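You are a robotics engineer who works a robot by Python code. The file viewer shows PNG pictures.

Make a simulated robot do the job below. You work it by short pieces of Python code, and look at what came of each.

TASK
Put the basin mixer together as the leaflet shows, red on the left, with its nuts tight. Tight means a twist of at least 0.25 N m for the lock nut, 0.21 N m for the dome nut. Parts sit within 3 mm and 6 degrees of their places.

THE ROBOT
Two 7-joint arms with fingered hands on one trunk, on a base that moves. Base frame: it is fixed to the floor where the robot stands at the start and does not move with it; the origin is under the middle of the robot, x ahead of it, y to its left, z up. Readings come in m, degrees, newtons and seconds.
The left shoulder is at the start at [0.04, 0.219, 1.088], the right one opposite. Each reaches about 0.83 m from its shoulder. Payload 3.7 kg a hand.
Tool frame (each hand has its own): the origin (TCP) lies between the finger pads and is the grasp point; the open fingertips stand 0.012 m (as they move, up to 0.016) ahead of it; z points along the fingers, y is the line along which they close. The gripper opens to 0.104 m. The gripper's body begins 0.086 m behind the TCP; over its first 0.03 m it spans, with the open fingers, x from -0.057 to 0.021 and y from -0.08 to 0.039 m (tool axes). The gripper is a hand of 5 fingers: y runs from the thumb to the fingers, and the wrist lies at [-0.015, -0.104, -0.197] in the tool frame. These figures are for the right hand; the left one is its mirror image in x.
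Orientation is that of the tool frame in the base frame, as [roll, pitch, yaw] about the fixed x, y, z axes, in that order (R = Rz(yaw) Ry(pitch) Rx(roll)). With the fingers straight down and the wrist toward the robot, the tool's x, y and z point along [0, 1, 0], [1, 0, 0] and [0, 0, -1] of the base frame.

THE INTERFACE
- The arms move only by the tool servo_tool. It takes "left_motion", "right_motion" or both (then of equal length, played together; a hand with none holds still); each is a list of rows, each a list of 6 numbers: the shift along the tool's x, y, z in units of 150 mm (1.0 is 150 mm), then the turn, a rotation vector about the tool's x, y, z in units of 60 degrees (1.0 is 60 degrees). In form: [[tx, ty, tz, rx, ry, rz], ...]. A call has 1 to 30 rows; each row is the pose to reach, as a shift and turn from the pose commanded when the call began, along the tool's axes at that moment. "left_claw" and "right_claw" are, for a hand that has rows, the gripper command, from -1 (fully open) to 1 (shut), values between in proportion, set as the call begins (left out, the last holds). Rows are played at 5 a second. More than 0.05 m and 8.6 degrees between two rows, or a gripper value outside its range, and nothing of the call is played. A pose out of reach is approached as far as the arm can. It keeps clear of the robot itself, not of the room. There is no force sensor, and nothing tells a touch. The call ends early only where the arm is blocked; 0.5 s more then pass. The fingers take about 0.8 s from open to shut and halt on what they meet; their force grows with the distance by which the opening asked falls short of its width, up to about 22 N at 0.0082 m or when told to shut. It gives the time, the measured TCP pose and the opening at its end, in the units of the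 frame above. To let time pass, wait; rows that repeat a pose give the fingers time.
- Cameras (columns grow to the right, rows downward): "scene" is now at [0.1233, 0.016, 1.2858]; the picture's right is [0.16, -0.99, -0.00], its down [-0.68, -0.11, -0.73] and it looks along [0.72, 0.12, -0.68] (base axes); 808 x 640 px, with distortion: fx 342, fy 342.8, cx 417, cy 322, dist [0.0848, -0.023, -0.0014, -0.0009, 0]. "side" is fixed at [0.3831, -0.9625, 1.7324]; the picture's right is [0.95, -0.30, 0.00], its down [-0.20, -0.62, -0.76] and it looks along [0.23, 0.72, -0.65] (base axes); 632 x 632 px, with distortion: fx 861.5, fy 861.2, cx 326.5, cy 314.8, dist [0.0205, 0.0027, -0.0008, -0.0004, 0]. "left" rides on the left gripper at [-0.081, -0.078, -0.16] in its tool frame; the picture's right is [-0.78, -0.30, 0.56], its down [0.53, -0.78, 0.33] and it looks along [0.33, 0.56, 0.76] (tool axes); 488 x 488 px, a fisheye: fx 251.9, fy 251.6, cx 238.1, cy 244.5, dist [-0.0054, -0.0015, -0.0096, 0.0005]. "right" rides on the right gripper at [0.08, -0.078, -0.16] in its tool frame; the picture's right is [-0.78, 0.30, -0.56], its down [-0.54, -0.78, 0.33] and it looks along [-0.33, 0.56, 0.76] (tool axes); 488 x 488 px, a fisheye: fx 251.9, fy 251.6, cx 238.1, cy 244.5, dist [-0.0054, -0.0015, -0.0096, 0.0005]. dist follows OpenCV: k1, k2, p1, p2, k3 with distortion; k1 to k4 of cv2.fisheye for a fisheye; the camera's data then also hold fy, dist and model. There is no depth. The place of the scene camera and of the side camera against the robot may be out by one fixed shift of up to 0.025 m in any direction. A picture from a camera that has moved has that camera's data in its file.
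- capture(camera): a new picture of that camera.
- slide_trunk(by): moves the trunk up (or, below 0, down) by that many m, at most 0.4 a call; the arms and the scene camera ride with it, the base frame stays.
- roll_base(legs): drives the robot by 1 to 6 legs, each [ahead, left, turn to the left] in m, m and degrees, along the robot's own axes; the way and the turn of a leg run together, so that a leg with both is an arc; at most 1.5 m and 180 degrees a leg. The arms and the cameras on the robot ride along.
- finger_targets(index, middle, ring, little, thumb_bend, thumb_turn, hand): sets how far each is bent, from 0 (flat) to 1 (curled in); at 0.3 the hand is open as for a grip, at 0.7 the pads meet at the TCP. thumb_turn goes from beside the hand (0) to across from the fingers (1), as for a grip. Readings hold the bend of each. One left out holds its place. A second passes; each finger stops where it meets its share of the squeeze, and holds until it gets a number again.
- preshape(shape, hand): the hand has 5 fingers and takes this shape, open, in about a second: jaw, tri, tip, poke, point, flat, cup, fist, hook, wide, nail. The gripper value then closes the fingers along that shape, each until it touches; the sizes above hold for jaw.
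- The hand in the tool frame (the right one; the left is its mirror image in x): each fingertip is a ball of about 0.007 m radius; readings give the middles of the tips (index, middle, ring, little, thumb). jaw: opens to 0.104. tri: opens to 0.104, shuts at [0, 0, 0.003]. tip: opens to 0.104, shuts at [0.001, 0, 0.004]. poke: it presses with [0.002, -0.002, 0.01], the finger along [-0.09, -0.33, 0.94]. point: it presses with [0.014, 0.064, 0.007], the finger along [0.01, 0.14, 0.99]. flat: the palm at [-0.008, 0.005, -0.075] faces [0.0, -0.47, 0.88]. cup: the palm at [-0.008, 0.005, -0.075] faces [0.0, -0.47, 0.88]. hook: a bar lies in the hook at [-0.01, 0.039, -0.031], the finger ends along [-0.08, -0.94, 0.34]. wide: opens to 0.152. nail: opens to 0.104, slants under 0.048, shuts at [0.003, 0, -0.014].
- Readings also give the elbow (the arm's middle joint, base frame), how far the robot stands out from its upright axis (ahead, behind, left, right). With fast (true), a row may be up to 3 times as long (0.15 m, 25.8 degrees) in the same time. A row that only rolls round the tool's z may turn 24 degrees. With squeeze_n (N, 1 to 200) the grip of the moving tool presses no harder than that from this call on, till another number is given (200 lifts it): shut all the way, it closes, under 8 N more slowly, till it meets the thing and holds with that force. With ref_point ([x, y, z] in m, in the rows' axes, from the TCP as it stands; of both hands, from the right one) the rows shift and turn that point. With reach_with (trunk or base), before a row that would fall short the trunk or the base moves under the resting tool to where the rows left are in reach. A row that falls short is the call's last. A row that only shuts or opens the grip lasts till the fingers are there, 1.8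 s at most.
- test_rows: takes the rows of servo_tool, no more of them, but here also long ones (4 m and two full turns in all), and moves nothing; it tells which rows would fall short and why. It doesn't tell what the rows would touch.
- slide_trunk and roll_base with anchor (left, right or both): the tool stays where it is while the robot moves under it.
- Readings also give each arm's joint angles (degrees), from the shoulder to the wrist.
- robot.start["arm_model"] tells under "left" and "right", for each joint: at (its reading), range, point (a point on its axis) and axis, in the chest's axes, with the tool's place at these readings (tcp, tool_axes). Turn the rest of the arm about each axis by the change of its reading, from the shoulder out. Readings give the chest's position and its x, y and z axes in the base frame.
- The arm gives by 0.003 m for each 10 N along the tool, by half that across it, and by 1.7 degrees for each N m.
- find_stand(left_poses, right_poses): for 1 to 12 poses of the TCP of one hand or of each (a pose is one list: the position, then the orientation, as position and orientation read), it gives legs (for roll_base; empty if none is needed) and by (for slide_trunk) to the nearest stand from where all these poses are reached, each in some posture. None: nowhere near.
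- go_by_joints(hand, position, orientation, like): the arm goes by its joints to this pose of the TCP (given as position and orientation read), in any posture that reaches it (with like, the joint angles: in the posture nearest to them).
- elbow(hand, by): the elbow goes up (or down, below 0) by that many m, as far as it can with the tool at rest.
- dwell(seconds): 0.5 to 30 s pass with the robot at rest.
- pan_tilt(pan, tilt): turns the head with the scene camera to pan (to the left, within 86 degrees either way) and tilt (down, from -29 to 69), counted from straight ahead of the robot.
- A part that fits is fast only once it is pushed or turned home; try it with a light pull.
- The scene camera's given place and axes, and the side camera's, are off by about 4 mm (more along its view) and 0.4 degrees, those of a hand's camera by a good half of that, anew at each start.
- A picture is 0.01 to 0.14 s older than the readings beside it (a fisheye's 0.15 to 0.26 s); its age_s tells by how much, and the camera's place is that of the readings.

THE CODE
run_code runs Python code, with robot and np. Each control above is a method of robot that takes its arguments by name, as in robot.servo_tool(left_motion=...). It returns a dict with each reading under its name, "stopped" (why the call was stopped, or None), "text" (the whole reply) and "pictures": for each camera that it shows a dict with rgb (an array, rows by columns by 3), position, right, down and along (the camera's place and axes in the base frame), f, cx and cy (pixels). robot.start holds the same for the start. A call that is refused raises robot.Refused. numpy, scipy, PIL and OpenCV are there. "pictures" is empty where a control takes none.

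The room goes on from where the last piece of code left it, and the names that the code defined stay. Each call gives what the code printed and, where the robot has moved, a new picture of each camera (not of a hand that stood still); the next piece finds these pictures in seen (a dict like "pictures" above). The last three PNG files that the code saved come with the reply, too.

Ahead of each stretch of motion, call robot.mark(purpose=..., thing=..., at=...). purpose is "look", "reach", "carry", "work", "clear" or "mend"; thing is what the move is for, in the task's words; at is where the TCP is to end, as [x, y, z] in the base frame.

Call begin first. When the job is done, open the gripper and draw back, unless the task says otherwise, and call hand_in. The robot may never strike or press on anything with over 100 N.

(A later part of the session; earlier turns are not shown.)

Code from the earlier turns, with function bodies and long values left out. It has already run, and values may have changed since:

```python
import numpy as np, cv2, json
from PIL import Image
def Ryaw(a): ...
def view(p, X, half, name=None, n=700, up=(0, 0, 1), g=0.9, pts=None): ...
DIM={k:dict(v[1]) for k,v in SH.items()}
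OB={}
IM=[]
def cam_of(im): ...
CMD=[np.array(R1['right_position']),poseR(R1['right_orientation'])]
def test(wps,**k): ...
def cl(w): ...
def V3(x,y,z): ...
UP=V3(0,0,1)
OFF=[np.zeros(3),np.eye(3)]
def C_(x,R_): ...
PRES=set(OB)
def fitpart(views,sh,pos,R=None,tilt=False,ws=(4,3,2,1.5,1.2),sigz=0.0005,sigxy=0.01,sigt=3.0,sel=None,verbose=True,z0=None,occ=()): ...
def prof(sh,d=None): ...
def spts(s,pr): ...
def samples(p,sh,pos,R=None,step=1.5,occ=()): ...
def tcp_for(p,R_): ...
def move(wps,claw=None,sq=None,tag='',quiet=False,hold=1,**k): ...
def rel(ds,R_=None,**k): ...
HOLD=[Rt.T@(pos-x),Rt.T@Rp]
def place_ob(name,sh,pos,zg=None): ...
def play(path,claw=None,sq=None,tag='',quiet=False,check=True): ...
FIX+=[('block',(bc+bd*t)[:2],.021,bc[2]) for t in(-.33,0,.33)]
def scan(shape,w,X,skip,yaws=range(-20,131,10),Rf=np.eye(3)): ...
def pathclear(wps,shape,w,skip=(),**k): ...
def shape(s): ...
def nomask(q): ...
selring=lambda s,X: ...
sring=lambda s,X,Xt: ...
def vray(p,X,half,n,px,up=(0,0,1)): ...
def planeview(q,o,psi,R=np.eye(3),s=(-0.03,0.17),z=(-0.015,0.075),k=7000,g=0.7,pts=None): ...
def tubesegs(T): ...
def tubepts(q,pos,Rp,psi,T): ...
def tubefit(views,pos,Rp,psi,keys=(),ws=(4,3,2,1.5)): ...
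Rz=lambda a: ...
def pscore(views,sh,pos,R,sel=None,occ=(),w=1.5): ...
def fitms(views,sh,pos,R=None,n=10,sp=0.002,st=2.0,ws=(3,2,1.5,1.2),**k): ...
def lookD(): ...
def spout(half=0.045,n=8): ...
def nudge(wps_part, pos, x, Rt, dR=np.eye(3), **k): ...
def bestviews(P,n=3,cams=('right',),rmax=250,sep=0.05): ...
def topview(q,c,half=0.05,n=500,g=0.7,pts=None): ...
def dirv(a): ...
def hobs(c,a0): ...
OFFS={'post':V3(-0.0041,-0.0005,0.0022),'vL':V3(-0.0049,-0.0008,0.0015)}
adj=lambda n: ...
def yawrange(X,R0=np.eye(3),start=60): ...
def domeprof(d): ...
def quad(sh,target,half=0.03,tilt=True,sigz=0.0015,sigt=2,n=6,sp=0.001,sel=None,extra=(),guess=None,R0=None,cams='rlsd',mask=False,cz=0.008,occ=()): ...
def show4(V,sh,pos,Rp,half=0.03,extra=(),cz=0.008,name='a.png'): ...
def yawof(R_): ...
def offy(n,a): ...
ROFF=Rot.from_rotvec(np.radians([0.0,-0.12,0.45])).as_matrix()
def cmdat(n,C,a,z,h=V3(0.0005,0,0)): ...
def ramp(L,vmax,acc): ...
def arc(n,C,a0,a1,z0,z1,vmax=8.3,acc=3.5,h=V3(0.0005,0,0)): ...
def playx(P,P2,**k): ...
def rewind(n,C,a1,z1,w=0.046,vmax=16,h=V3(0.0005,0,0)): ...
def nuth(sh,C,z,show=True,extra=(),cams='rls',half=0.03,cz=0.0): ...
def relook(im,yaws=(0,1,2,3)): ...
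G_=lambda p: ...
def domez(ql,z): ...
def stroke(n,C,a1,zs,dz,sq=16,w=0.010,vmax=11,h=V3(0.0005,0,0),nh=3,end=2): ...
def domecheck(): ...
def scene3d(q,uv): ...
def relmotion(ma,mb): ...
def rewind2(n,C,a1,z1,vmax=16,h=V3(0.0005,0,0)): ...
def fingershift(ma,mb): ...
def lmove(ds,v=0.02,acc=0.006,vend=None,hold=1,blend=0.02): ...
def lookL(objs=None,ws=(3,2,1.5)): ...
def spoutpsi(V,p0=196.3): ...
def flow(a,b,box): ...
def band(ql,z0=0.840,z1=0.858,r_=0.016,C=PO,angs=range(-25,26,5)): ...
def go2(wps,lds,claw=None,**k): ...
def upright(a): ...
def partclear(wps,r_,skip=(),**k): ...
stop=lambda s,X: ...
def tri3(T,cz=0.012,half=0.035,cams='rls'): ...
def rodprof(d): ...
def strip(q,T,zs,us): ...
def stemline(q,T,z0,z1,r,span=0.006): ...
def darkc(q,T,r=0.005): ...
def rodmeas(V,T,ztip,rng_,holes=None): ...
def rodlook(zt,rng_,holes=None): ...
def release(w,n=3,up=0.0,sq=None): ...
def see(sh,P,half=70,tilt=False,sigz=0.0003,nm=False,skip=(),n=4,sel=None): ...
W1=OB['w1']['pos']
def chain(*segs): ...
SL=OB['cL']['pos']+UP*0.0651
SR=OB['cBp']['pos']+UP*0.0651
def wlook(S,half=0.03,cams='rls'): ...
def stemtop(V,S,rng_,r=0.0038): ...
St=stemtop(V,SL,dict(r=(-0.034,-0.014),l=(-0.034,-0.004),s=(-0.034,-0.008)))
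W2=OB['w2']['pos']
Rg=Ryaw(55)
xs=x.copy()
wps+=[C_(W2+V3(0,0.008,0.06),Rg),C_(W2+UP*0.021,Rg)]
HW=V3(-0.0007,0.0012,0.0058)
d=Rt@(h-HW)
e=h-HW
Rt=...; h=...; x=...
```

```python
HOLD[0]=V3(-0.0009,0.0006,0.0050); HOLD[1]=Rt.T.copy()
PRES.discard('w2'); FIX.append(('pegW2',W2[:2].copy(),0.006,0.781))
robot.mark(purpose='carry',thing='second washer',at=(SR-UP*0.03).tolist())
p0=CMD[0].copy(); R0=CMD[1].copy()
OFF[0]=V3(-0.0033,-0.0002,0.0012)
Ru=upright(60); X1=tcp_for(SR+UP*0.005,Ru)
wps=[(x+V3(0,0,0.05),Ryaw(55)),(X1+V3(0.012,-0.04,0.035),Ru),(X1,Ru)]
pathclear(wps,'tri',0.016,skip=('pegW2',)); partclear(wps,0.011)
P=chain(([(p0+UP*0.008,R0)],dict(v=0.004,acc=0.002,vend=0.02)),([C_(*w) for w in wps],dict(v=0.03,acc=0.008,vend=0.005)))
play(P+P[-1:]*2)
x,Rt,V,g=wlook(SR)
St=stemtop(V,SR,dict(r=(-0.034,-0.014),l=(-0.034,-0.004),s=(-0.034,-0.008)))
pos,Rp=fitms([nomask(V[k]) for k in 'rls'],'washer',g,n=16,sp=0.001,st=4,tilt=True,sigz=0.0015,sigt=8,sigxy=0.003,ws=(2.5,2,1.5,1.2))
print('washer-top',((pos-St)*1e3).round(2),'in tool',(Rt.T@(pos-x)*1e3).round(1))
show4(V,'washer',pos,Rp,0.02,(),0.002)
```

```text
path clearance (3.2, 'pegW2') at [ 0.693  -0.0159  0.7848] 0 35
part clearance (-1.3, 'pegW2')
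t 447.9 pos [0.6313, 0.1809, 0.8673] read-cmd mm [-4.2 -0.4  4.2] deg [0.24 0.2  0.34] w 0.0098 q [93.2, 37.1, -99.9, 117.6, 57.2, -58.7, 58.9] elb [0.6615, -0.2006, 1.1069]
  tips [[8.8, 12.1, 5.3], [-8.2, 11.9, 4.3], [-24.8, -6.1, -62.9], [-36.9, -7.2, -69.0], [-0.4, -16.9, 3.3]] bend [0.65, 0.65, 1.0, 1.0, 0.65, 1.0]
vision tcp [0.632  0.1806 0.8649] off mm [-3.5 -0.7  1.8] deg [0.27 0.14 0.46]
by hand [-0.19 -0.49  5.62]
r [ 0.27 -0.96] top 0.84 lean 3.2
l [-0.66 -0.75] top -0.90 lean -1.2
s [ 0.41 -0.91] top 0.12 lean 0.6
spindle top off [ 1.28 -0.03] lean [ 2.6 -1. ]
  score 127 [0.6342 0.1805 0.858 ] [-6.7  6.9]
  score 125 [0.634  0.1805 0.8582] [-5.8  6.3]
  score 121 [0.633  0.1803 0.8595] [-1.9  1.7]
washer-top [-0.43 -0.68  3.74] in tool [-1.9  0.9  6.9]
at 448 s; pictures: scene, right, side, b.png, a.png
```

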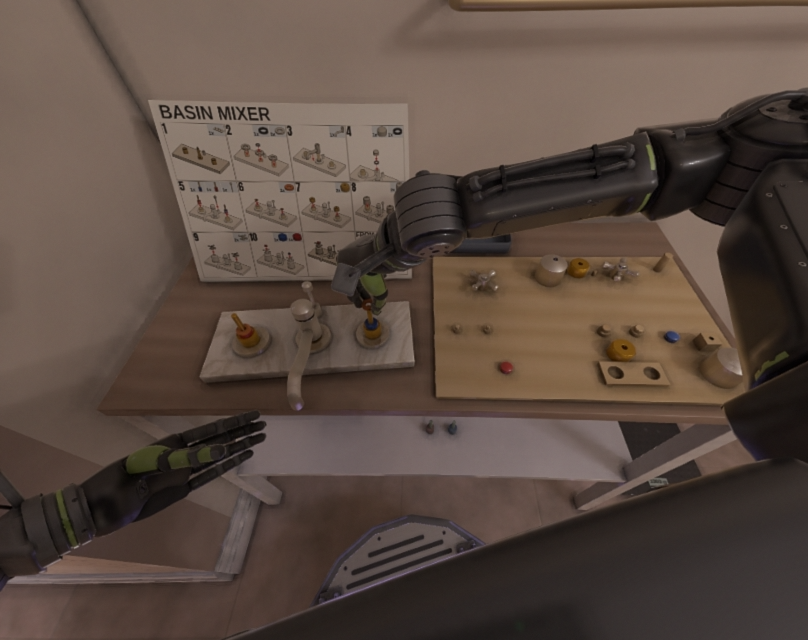

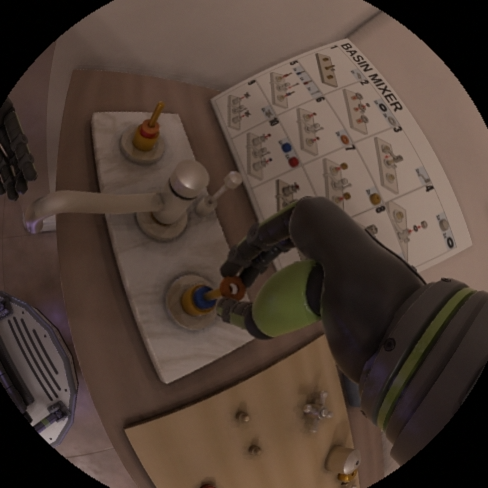

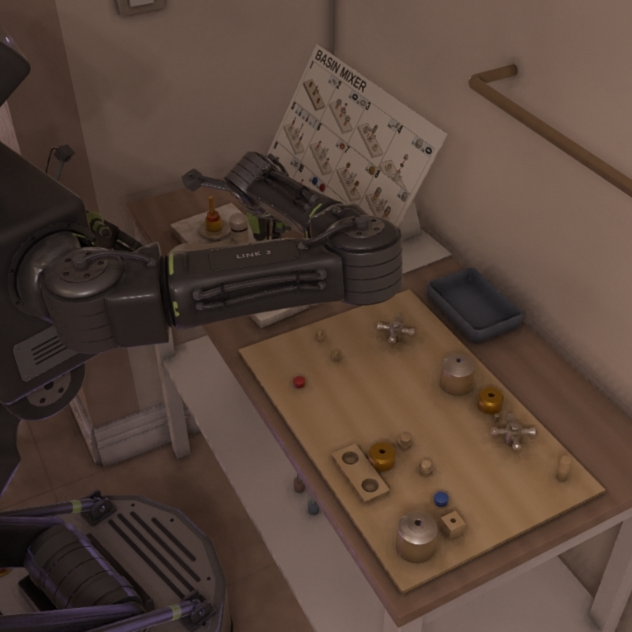

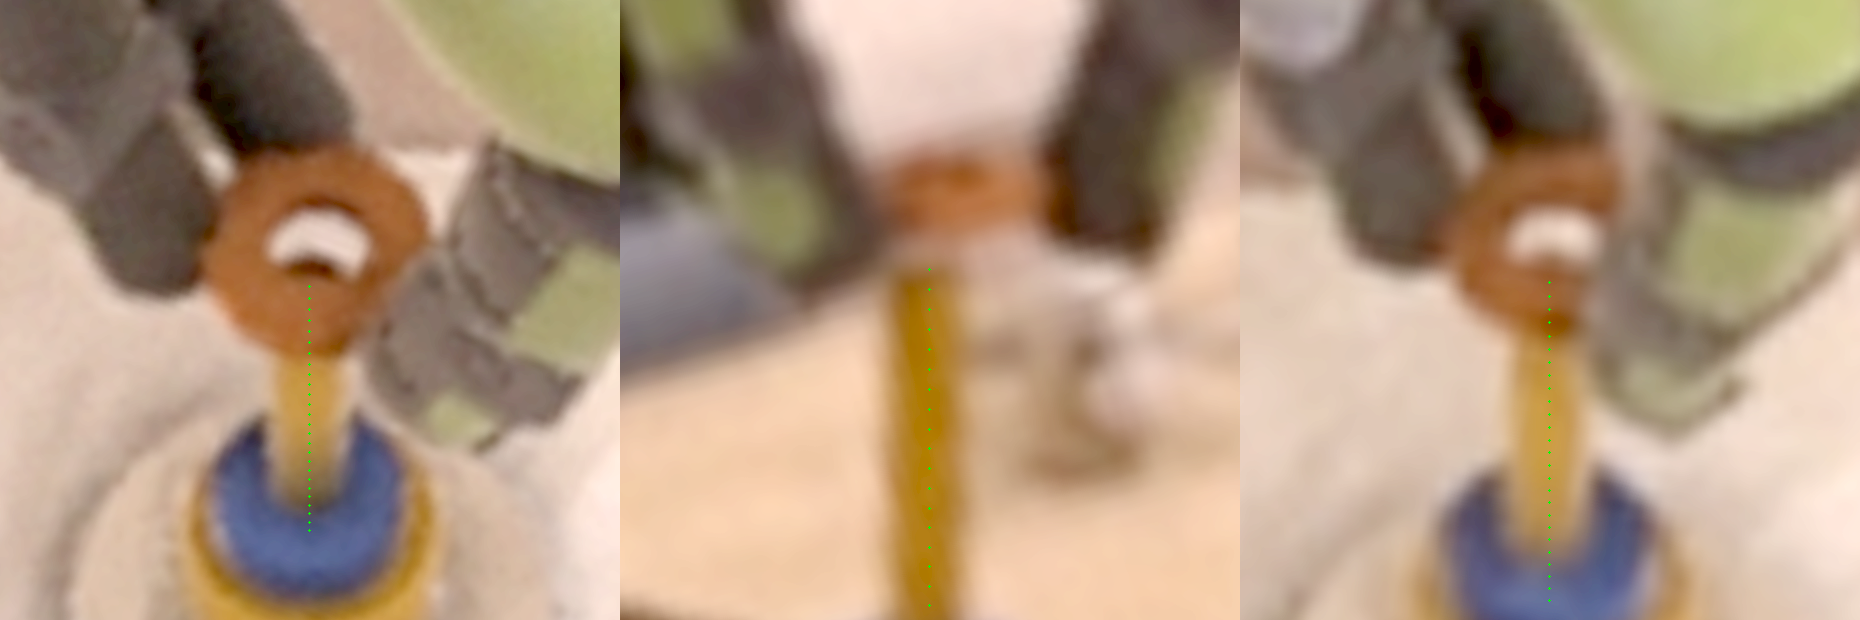

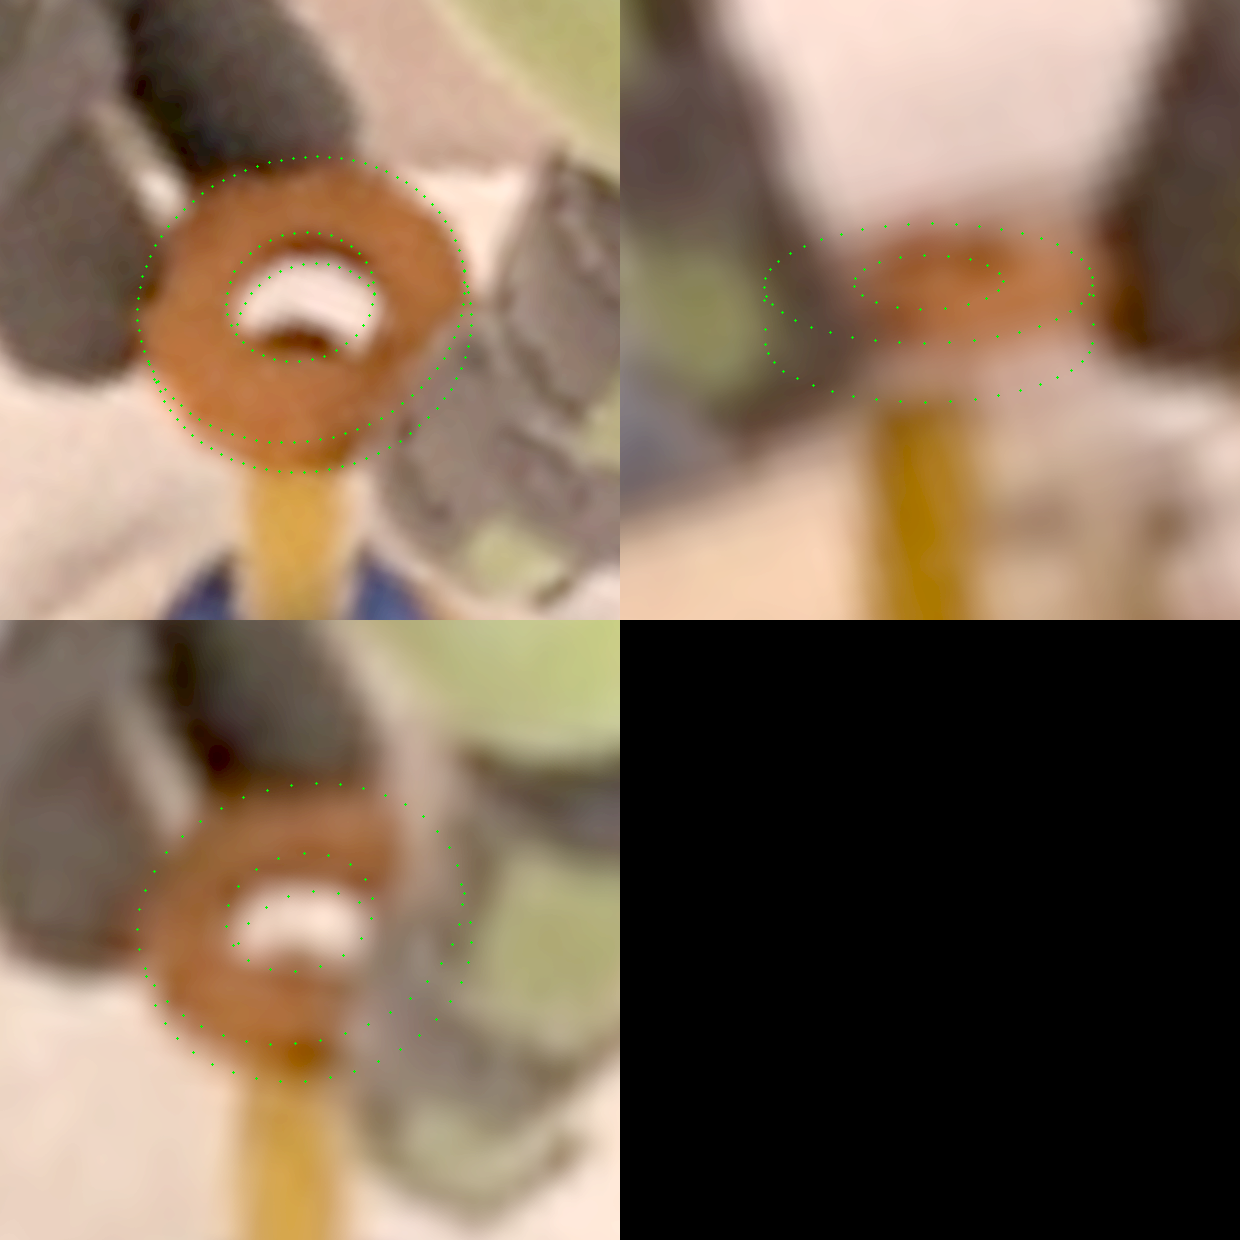

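```python
rel([V3(0.0014,0.0008,-0.002),V3(0.0014,0.0008,-0.011)],v=0.0025,acc=0.001,blend=0.001,hold=2)
x,Rt,V,g=wlook(St)
```

```text
t 449.8 pos [0.6336, 0.1818, 0.8542] read-cmd mm [-3.3 -0.3  2.1] deg [0.24 0.2  0.34] w 0.0098 q [91.8, 36.9, -100.4, 117.0, 55.5, -58.0, 59.1] elb [0.6603, -0.1992, 1.1032]
  tips [[8.8, 12.1, 5.3], [-8.2, 11.9, 4.3], [-24.8, -6.1, -62.9], [-36.9, -7.2, -69.0], [-0.4, -16.9, 3.3]] bend [0.65, 0.65, 1.0, 1.0, 0.65, 1.0]
vision tcp [0.6333 0.1814 0.8542] off mm [-3.6 -0.7  2.1] deg [0.22 0.21 0.46]
by hand [-0.19  0.36 -5.06]
at 450 s; pictures: scene, right, side, b.png
```

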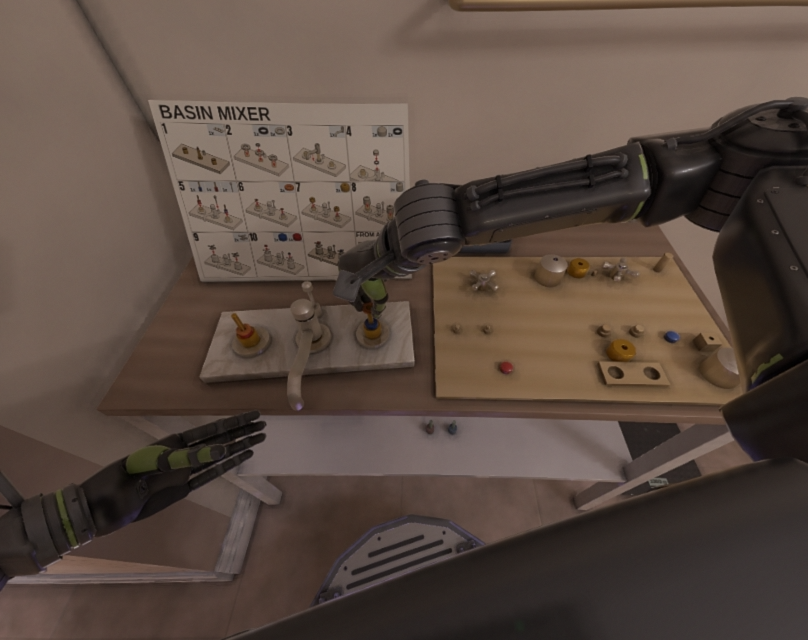

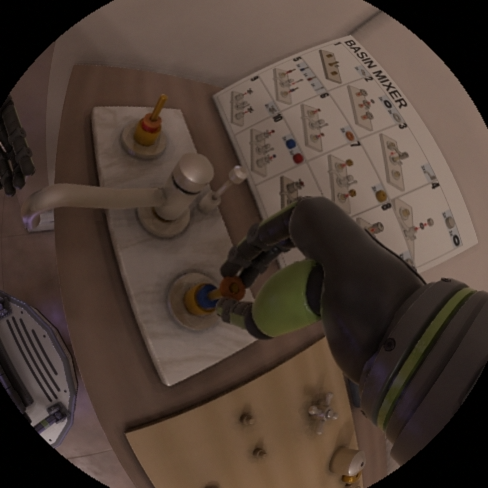

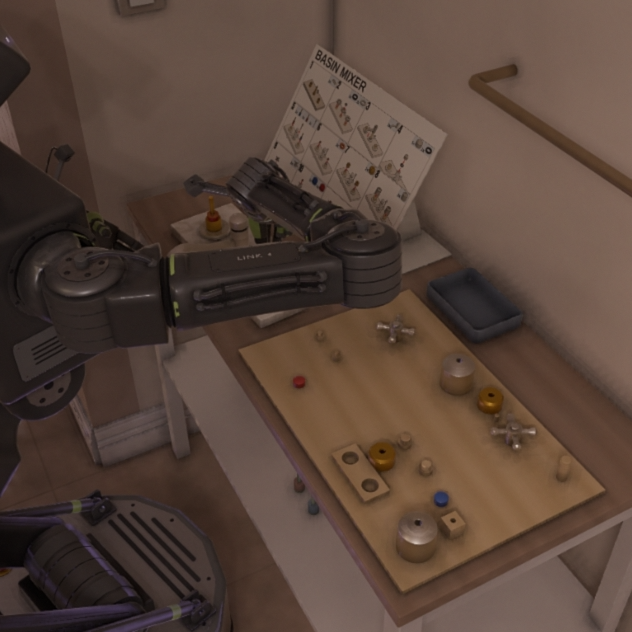

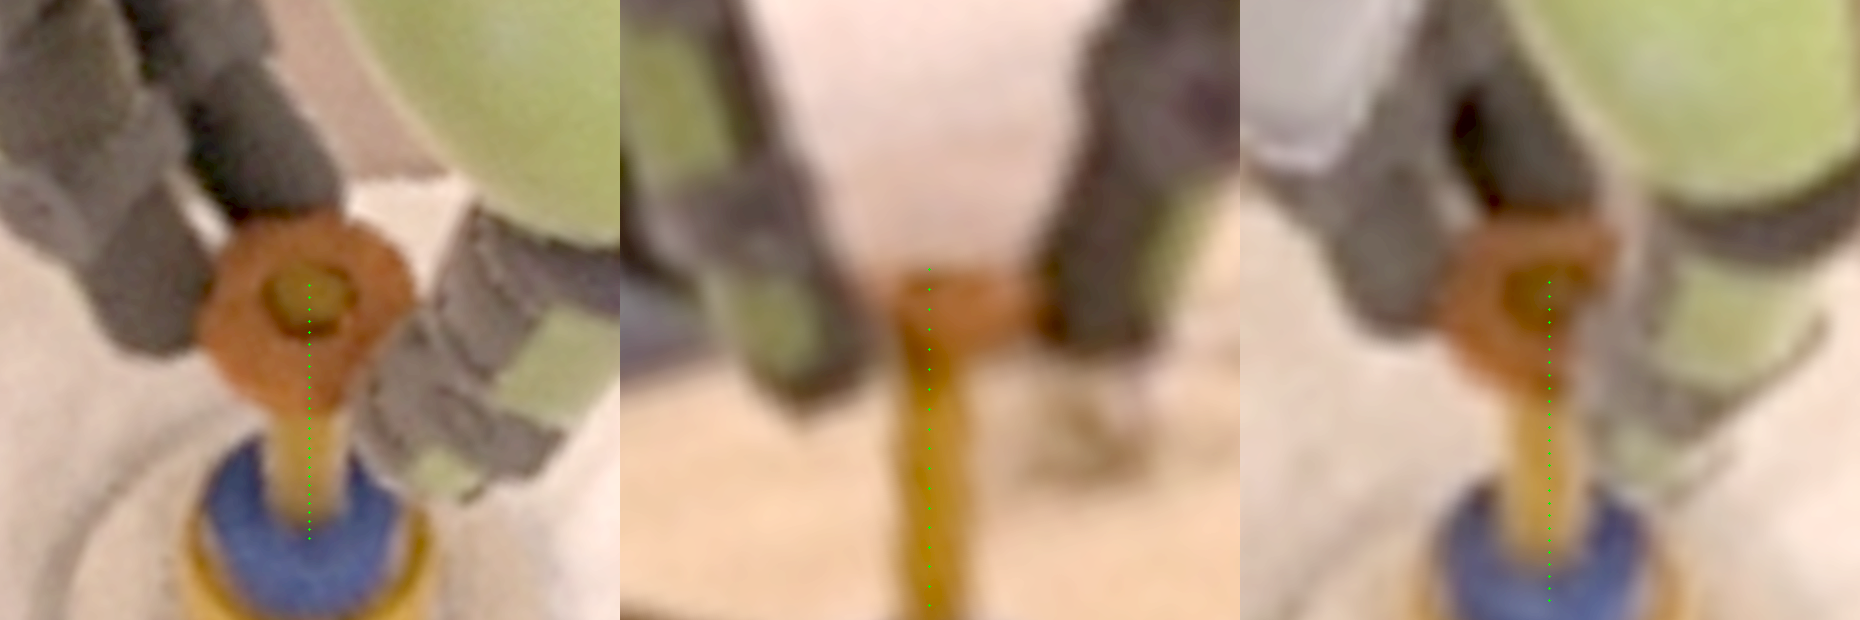

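```python
rel([V3(-0.0002,-0.0001,-0.029)],v=0.008,acc=0.003,hold=0)
robot.mark(purpose='clear',thing='second washer',at=(x+UP*0.02).tolist())
release(0.050,n=3)
x,Rt,V,g=wlook(St-UP*0.025)
```

```text
t 451.7 pos [0.6325, 0.1832, 0.8246] read-cmd mm [-4.2  1.2  1.5] deg [0.24 0.2  0.24] w 0.0116 q [90.0, 36.1, -103.1, 116.1, 51.6, -55.9, 61.3] elb [0.6621, -0.1926, 1.085]
  tips [[8.8, 12.4, 4.3], [-8.8, 13.0, 4.2], [-24.3, -6.1, -62.1], [-36.9, -6.3, -66.8], [-0.4, -16.9, 3.3]] bend [0.65, 0.65, 0.99, 1.0, 0.64, 1.0]
vision tcp [0.6328 0.1823 0.8247] off mm [-4.   0.3  1.6] deg [0.22 0.18 0.45]
by hand [-0.77  1.22 -9.61]
at 453 s; pictures: scene, right, side, b.png
```

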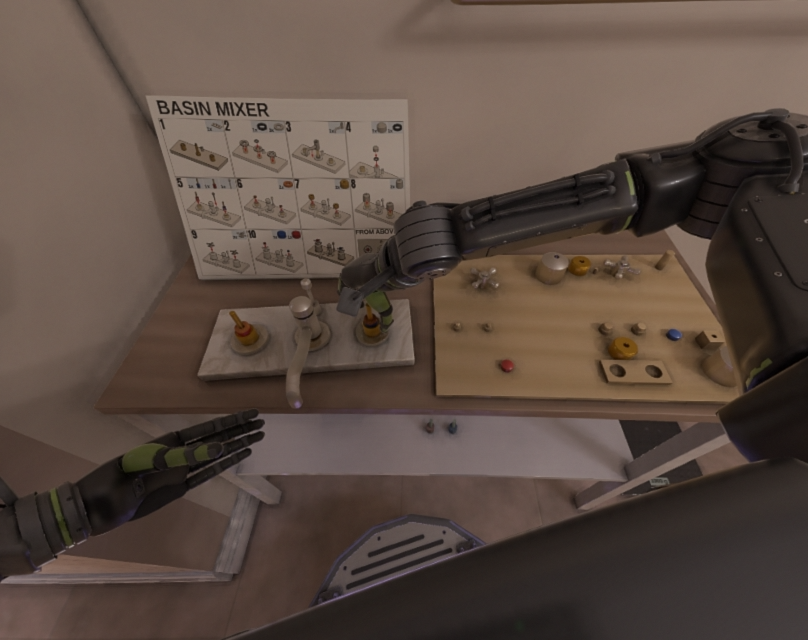

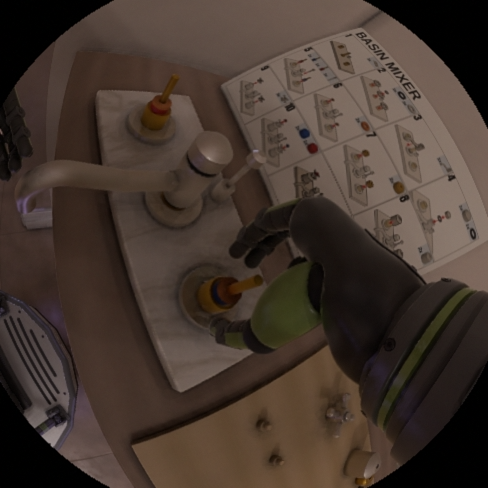

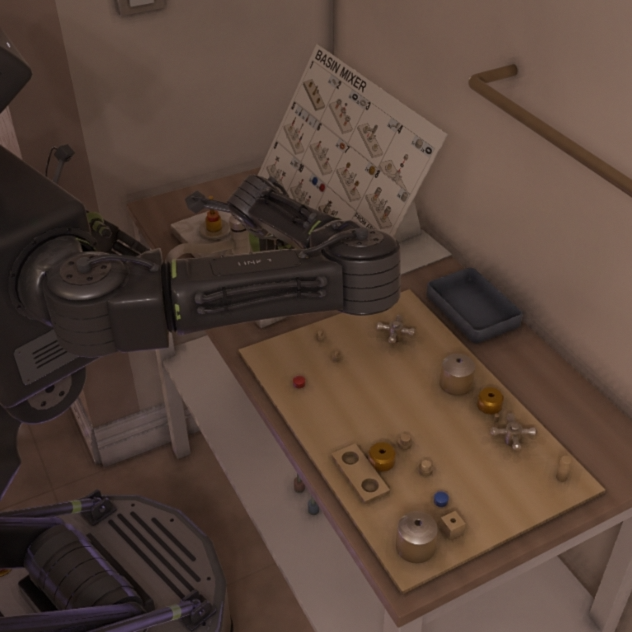

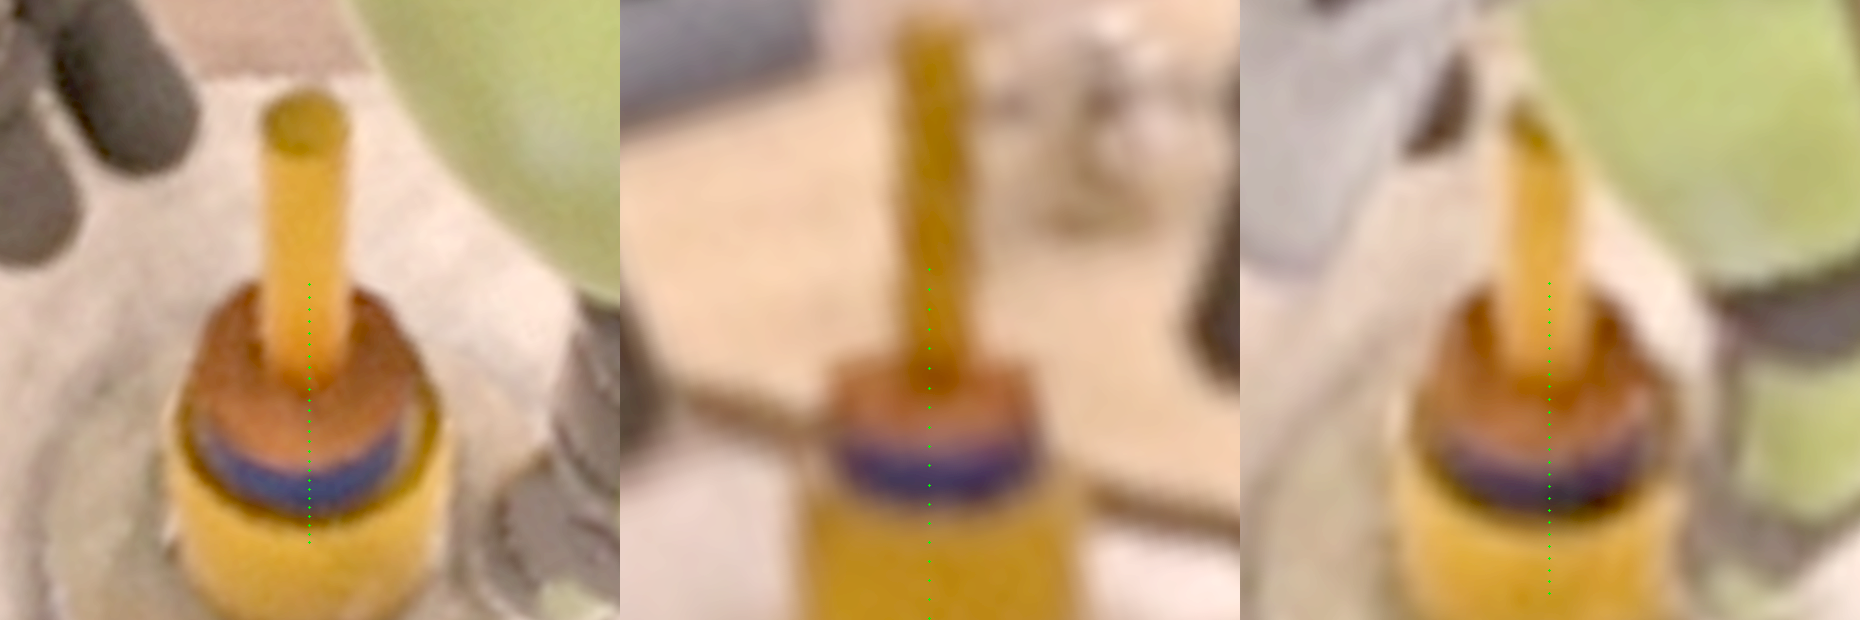

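```python
place_ob('wR','washer',[0.6338,0.1812,0.815])
o=Image.new('RGB',(1800,900))
for j,n in enumerate(('n2','n1')):
    P=OB[n]['pos']; ids=bestviews(P+UP*0.01,n=4); print(n,ids)
    vs=[cam_of(IM[k]) for k in ids]
    p,Rp=fitpart(vs,'nut',P,sigz=0.002,sigxy=0.002,ws=(2,1.5,1.2))
    for i,q in enumerate(vs): o.paste(view(q,P+UP*0.01,0.045,None,450,g=0.7,pts=spts(samples(q,'nut',p,np.eye(3),step=2.0),prof('nut'))[0]+p),(450*i,450*j))
o.save('a.png')
print('n2'); scan('tri',0.05,OB['n2']['pos']+UP*0.016,('n2',),yaws=range(20,141,15))
print('n1'); scan('tri',0.05,OB['n1']['pos']+UP*0.016,('n1',),yaws=range(-20,121,10))
print(ROFF)
```

```text
n2 [123, 100, 260, 120]
nut pos [ 0.6876 -0.2374  0.767 ] axis deg [0. 0.] sd [0.05 0.05 0.07] [0. 0.] n [197, 201, 163, 164] mad 0.41
n1 [138, 178, 260, 163]
nut pos [ 0.8819 -0.1834  0.7671] axis deg [0. 0.] sd [0.12 0.1  0.12] [0. 0.] n [152, 71, 112, 107] mad 0.3
n2
20 (-4.7, 'pegA') ok [ 20. 111. -62. 129.  25. -24.  82.]
35 (-5.3, 'pegA') ok [ 20. 112. -63. 124.  45. -11.  50.]
50 (-3.9, 'pegA') ok [ 29. 110. -68. 118. 115. -14. -33.]
65 (-2.5, 'block') ok [ 35. 107. -70. 112. 133. -27. -63.]
80 (2.0, 'block') ok [ 30. 104. -63. 106. 139. -39. -81.]
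95 (6.7, 'block') ok [ 24. 100. -55. 100. 139. -51. -91.]
110 (-1.2, 'block') ok [ 22.  94. -47.  95. 133. -65. -99.]
125 (-3.2, 'block') ok [  25.   88.  -43.   91.  125.  -79. -105.]
140 (-3.2, 'block') ok [  30.   82.  -43.   88.  118.  -91. -112.]
n1
-20 (8.4, 'sh1') ok [ 35.  61. -35.  93.  33. -79.  68.]
-10 (15.7, 'sh1') ok [ 34.  65. -36.  94.  38. -71.  60.]
0 (22.7, 'h2') ok [ 32.  67. -35.  93.  44. -64.  49.]
10 (23.7, 'h2') ok [ 31.  69. -35.  91.  52. -57.  37.]
20 (24.3, 'h2') ok [ 32.  71. -37.  89.  61. -52.  22.]
30 (20.3, 'h2') ok [ 34.  71. -38.  85.  72. -49.   5.]
40 (13.2, 'h2') ok [ 36.  71. -39.  81.  83. -50. -13.]
50 (6.2, 'h2') ok [ 39.  69. -40.  75.  92. -53. -30.]
60 (-0.2, 'h2') ok [ 42.  67. -41.  69.  98. -59. -45.]
70 (-5.5, 'h2') ok [ 46.  64. -41.  62. 102. -67. -59.]
80 (-8.1, 'h2') ok [ 50.  60. -42.  55. 103. -75. -71.]
90 (-9.3, 'sh1') ok [ 56.  56. -44.  46. 102. -83. -83.]
100 (-13.7, 'sh1') ok [ 62.  51. -46.  35. 100. -91. -96.]
110 (-13.7, 'sh1') ok [  70.   44.  -50.   18.   96.  -98. -112.]
120 (-13.0, 'sh1') OUT [  75.   39.  -54.    8.   92. -103. -125.]
[[ 1.     -0.0079 -0.0021]
 [ 0.0079  1.     -0.    ]
 [ 0.0021 -0.      1.    ]]
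at 453 s; pictures: a.png
```

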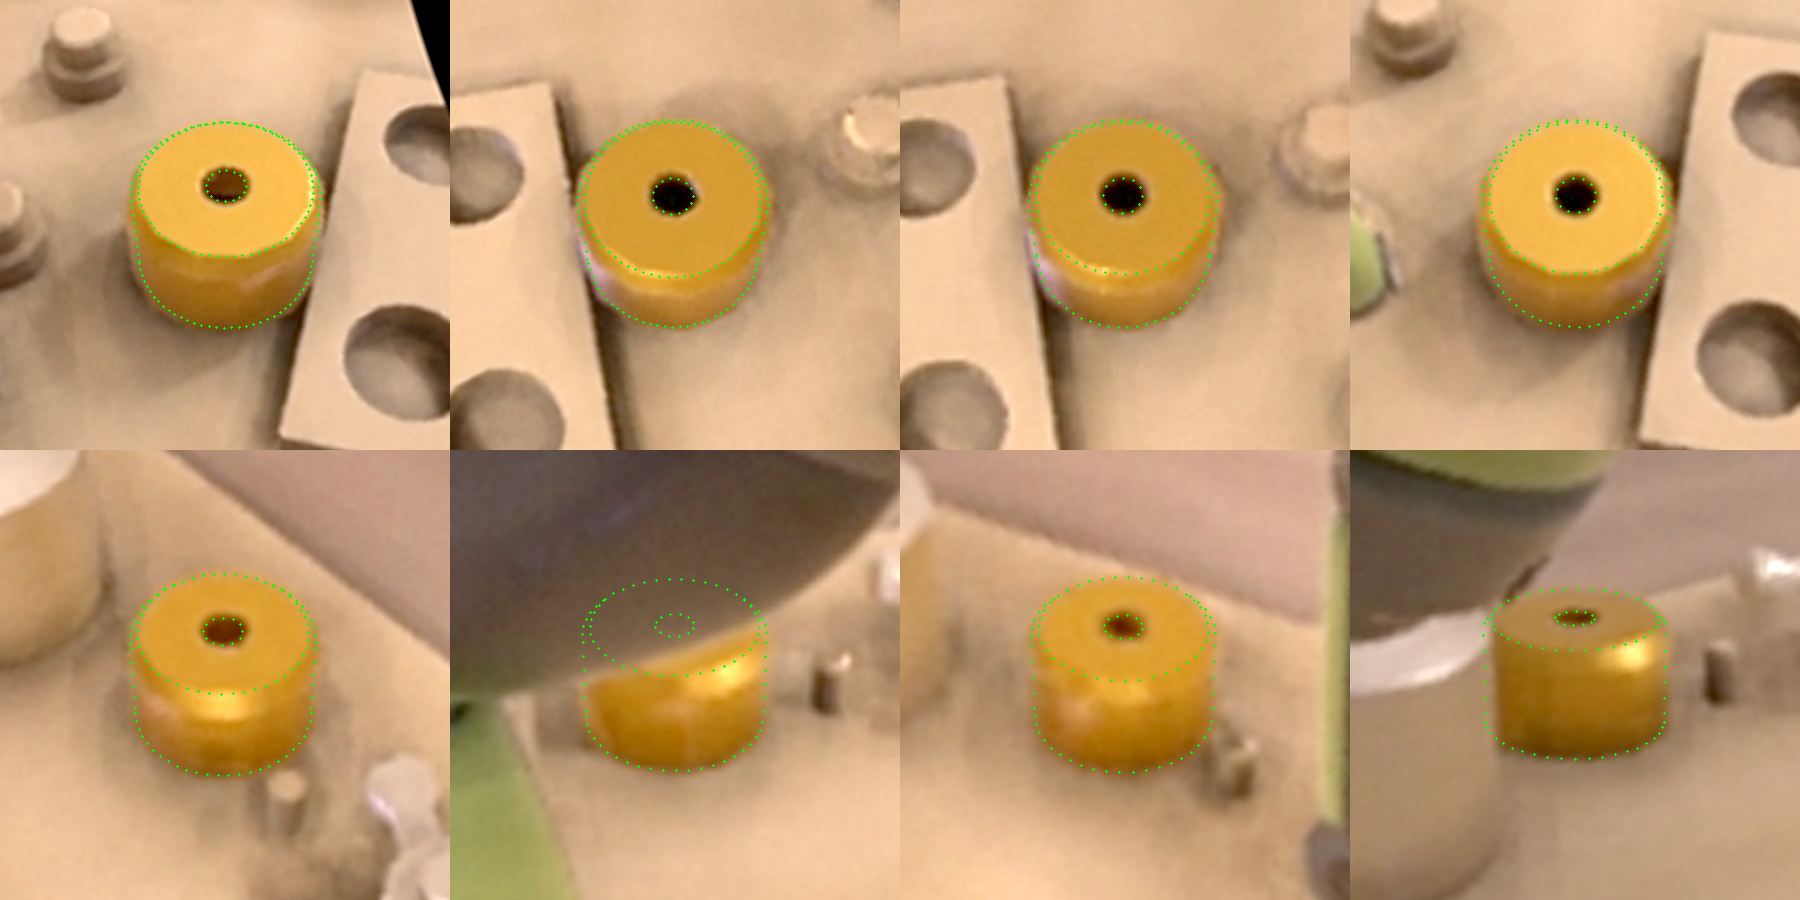

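```python
DIM['nut']['ri']=4.4; DIM['nut']['r']=18.3
N2=V3(0.6876,-0.2374,0.767); OB['n2']['pos']=N2.copy(); N1=V3(0.8819,-0.1834,0.767); OB['n1']['pos']=N1.copy()
FIX.append(('pegN',np.array([0.879,-0.213]),0.004,0.781))
Rg=Ryaw(96); xs=x.copy()
wps=[C_(xs+V3(0,0,0.075),Ryaw(60))]
OFF[0]=V3(-0.0005,-0.0015,0.0014); OFF[1]=Rz(0.5)
wps+=[C_(N2+V3(-0.005,0.05,0.095),Rg),C_(N2+UP*0.040,Rg)]
pathclear([(p+OFF[0],OFF[1]@R_) for p,R_ in wps],'tri',0.05,skip=('cBp','wR','vR'))
test(wps)
robot.mark(purpose='reach',thing='first lock nut',at=(N2+UP*0.018).tolist())
move(wps,hold=2,blend=0.035)
pos,x,Rt,h,m0=see('nut',N2)
```

```text
path clearance (12.1, 'n2') at [ 0.6881 -0.2359  0.8056] 63 64
16 rows: every row is in reach
right fingertips at the last pose, as now bent (base frame): [[0.675, -0.205, 0.803], [0.692, -0.203, 0.803], [0.713, -0.241, 0.863], [0.724, -0.24, 0.869], [0.691, -0.269, 0.804]]
t 457.6 pos [0.6885, -0.235, 0.807] read-cmd mm [0.4 0.9 1.4] deg [0.19 0.12 0.4 ] w 0.0503 q [87.7, 99.3, -103.5, 102.1, 125.1, -63.1, -79.9] elb [0.4593, -0.4621, 1.0863]
  tips [[8.7, 32.5, 4.0], [-7.8, 31.8, 3.6], [-25.2, -6.4, -56.4], [-35.9, -8.3, -62.1], [-0.1, -32.7, 3.5]] bend [0.51, 0.51, 0.95, 0.96, 0.5, 1.0]
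vision tcp [ 0.6887 -0.2387  0.806 ] off mm [ 0.6 -2.8  0.4] deg [0.11 0.15 0.49]
  score 114 [ 0.6879 -0.2373  0.7669] [0. 0.]
  score 114 [ 0.6879 -0.2373  0.7669] [0. 0.]
  score 113 [ 0.6878 -0.2373  0.767 ] [0. 0.]
in tool [ 0.6  1.4 39. ]
at 458 s; pictures: scene, right, side, a.png
```

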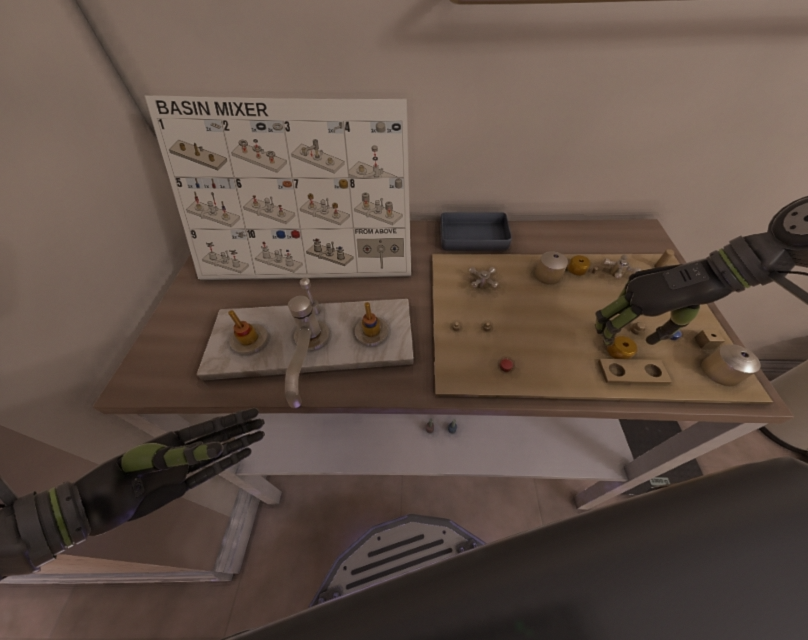

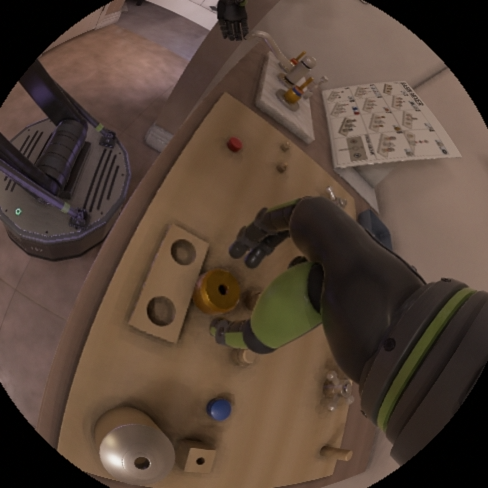

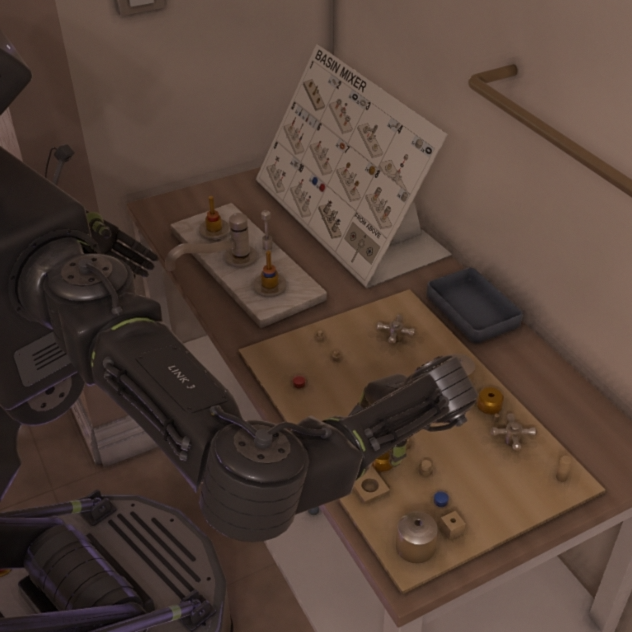

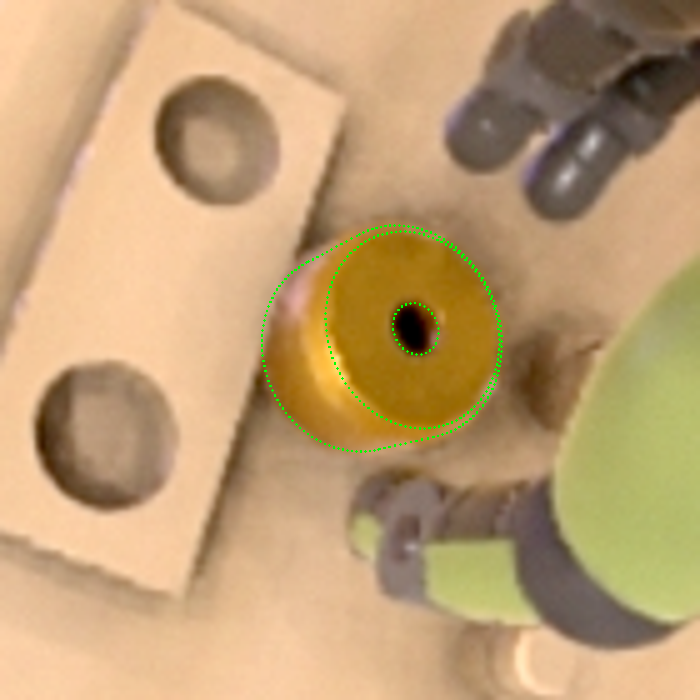

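```python
HN=V3(0.0,0.0006,0.017)
d=Rt@(h-HN); d[1]-=0.001; print(d)
rel([d],v=0.008,acc=0.003,hold=2)
pos,x,Rt,h,m0=see('nut',N2)
e=h-HN
if np.abs(e[:2]).max()<0.0025 and abs(e[2])<0.002:
    play([(CMD[0]+Rt@(e*V3(.6,.6,0)),CMD[1])]*4,claw=cl(0.018),sq=10)
    pos,x,Rt,h,m0=see('nut',N2,tilt=True,sigz=0.0007,nm=True,half=60)
```

```text
[-0.0007 -0.0003 -0.022 ]
t 459.3 pos [0.6862, -0.2361, 0.7843] read-cmd mm [-1.2  0.1  0.7] deg [0.19 0.12 0.4 ] w 0.0503 q [85.8, 98.2, -106.1, 101.0, 126.3, -59.6, -83.0] elb [0.4634, -0.4598, 1.0842]
  tips [[8.7, 32.5, 4.0], [-7.8, 31.8, 3.6], [-25.2, -6.4, -56.4], [-35.9, -8.3, -62.1], [-0.1, -32.7, 3.5]] bend [0.51, 0.51, 0.95, 0.96, 0.5, 1.0]
vision tcp [ 0.6877 -0.238   0.7838] off mm [ 0.3 -1.8  0.2] deg [0.1  0.16 0.5 ]
  score 116 [ 0.688  -0.2372  0.7669] [0. 0.]
  score 116 [ 0.6881 -0.2372  0.7669] [0. 0.]
  score 116 [ 0.688  -0.2372  0.767 ] [0. 0.]
in tool [-0.4  0.8 16.8]
t 461.1 pos [0.6865, -0.2357, 0.7846] read-cmd mm [-1.2  0.3  1. ] deg [0.19 0.12 0.4 ] w 0.0331 q [85.8, 98.1, -106.1, 100.9, 126.3, -59.6, -82.9] elb [0.4634, -0.4598, 1.0842]
  tips [[9.1, 22.4, 3.7], [-9.0, 23.1, 2.5], [-25.1, -6.6, -63.8], [-37.5, -5.3, -68.6], [0.1, -24.1, 3.1]] bend [0.58, 0.59, 1.0, 1.0, 0.57, 1.0]
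vision tcp [ 0.6883 -0.2374  0.7837] off mm [ 0.6 -1.4  0.1] deg [0.14 0.11 0.5 ]
  score 132 [ 0.6873 -0.2369  0.7671] [3.1 1.1]
  score 131 [ 0.6873 -0.2369  0.7671] [3.2 1. ]
  score 131 [ 0.6884 -0.2372  0.7669] [1.  2.1]
in tool [ 0.9  0.6 16.5]
at 461 s; pictures: scene, right, side, a.png
```

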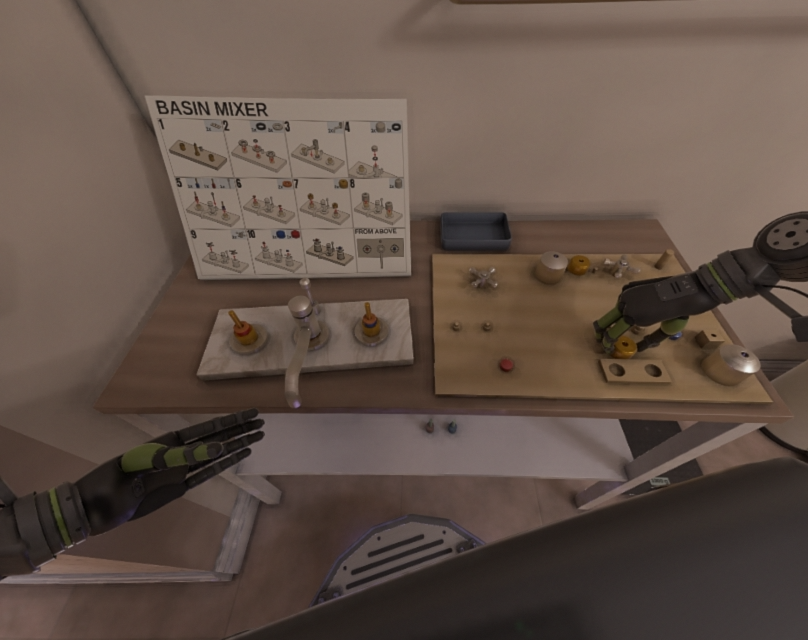

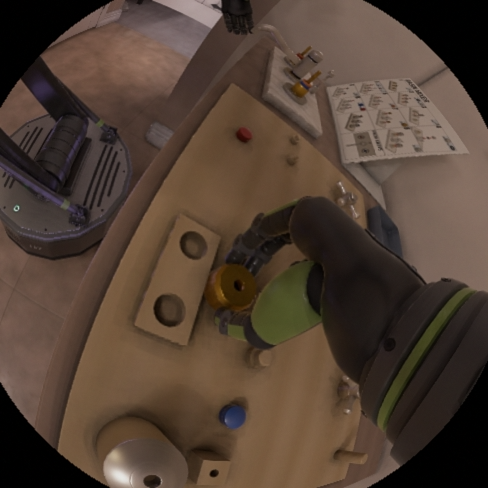

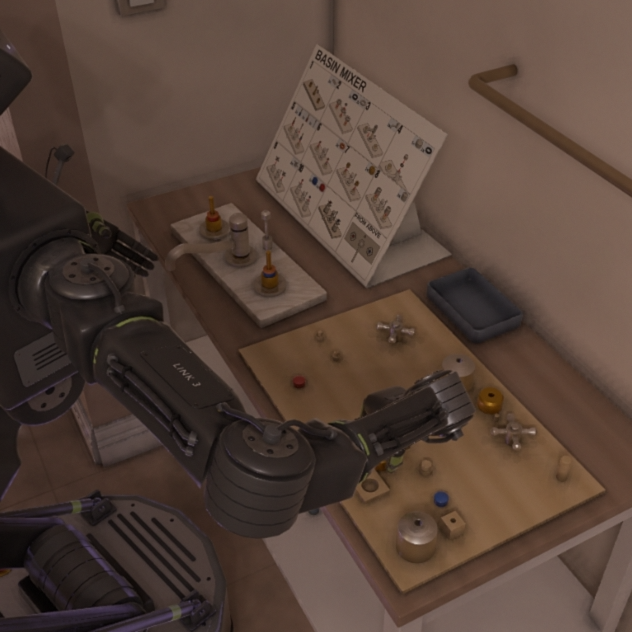

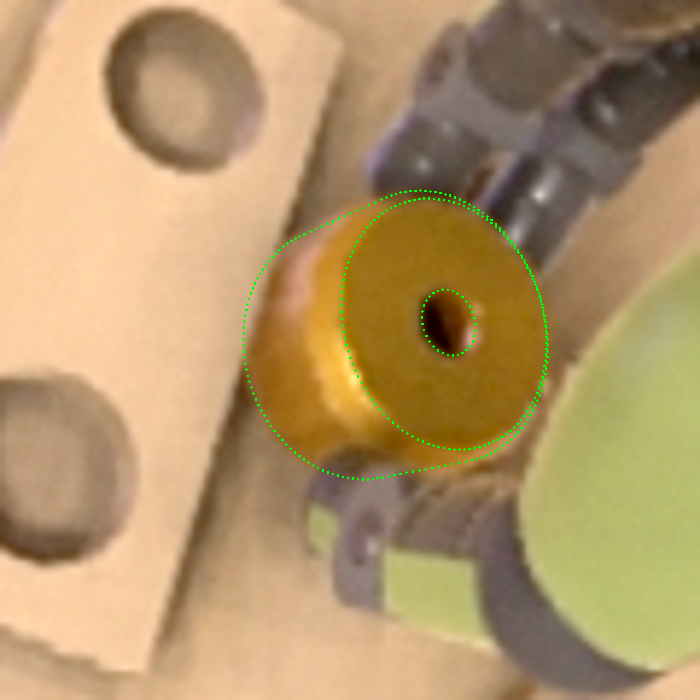

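```python
HOLD[0]=V3(0.0,0.0005,0.0166); HOLD[1]=Rt.T.copy()
PRES.discard('n2')
robot.mark(purpose='carry',thing='first lock nut',at=[0.5752,0.377,0.825])
p0=CMD[0].copy(); R0=CMD[1].copy()
OFF[0]=V3(-0.004,-0.001,0.0008)
Ru=upright(140); X1=tcp_for(SL+UP*0.005,Ru)
wps=[(x+V3(0,0,0.075),Ryaw(96)),(V3(0.655,0.10,0.915),upright(118)),(X1+V3(0.01,-0.04,0.04),Ru),(X1,Ru)]
pathclear(wps,'tri',0.034); partclear(wps,0.019)
P=chain(([(p0+UP*0.012,R0)],dict(v=0.006,acc=0.003,vend=0.02)),([C_(*w) for w in wps],dict(v=0.038,acc=0.009,vend=0.005)))
play(P+P[-1:]*2)
x,Rt,V,g=wlook(SL)
St=stemtop(V,SL,dict(r=(-0.032,-0.022),l=(-0.032,-0.006),s=(-0.032,-0.016)))
pos,Rp=fitms([nomask(V[k]) for k in 'rls'],'nut',g,n=8,sp=0.001,st=2,tilt=True,sigz=0.0015,sigt=4,sigxy=0.003,ws=(2.5,2,1.5,1.2))
print('base-top',((pos-St)*1e3).round(2),'hole-top',((pos+Rp[:,2]*0.02-St)*1e3).round(2),'in tool',(Rt.T@(pos-x)*1e3).round(1))
show4(V,'nut',pos,Rp,0.035,['cL'],0.002)
```

```text
path clearance (6.0, 'block') at [ 0.688  -0.2361  0.7891] 0 90
part clearance (-2.9, 'block')
t 468.1 pos [0.5733, 0.3754, 0.878] read-cmd mm [-5.6 -2.   2.9] deg [0.23 0.23 0.5 ] w 0.031 q [87.7, -7.8, -88.4, 45.1, 120.5, -72.0, -65.6] elb [0.593, 0.0359, 1.0802]
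  tips [[8.9, 21.9, 3.6], [-8.1, 22.7, 3.8], [-24.7, -3.9, -64.9], [-36.9, -5.6, -70.0], [-1.4, -24.2, 3.3]] bend [0.59, 0.58, 1.0, 1.0, 0.58, 1.0]
vision tcp [0.5747 0.3765 0.8774] off mm [-4.2 -0.8  2.3] deg [0.04 0.38 0.65]
by hand [-0.28  0.13  6.53]
r [0.99 0.11] top -1.90 lean -3.4
l [-0.25 -0.97] top -0.07 lean -0.2
s [ 0.78 -0.62] top 1.31 lean 3.6
spindle top off [-0.57 -0.78] lean [-0.5 -1.9]
  score 251 [0.5744 0.3764 0.8598] [2.2 1.3]
  score 251 [0.5744 0.3763 0.8598] [2.1 1.5]
  score 250 [0.5744 0.3764 0.8597] [2.3 1. ]
base-top [0.45 0.45 5.46] hole-top [ 1.22  0.91 25.44] in tool [ 0.2  0.1 17.7]
at 468 s; pictures: scene, right, side, b.png, a.png
```

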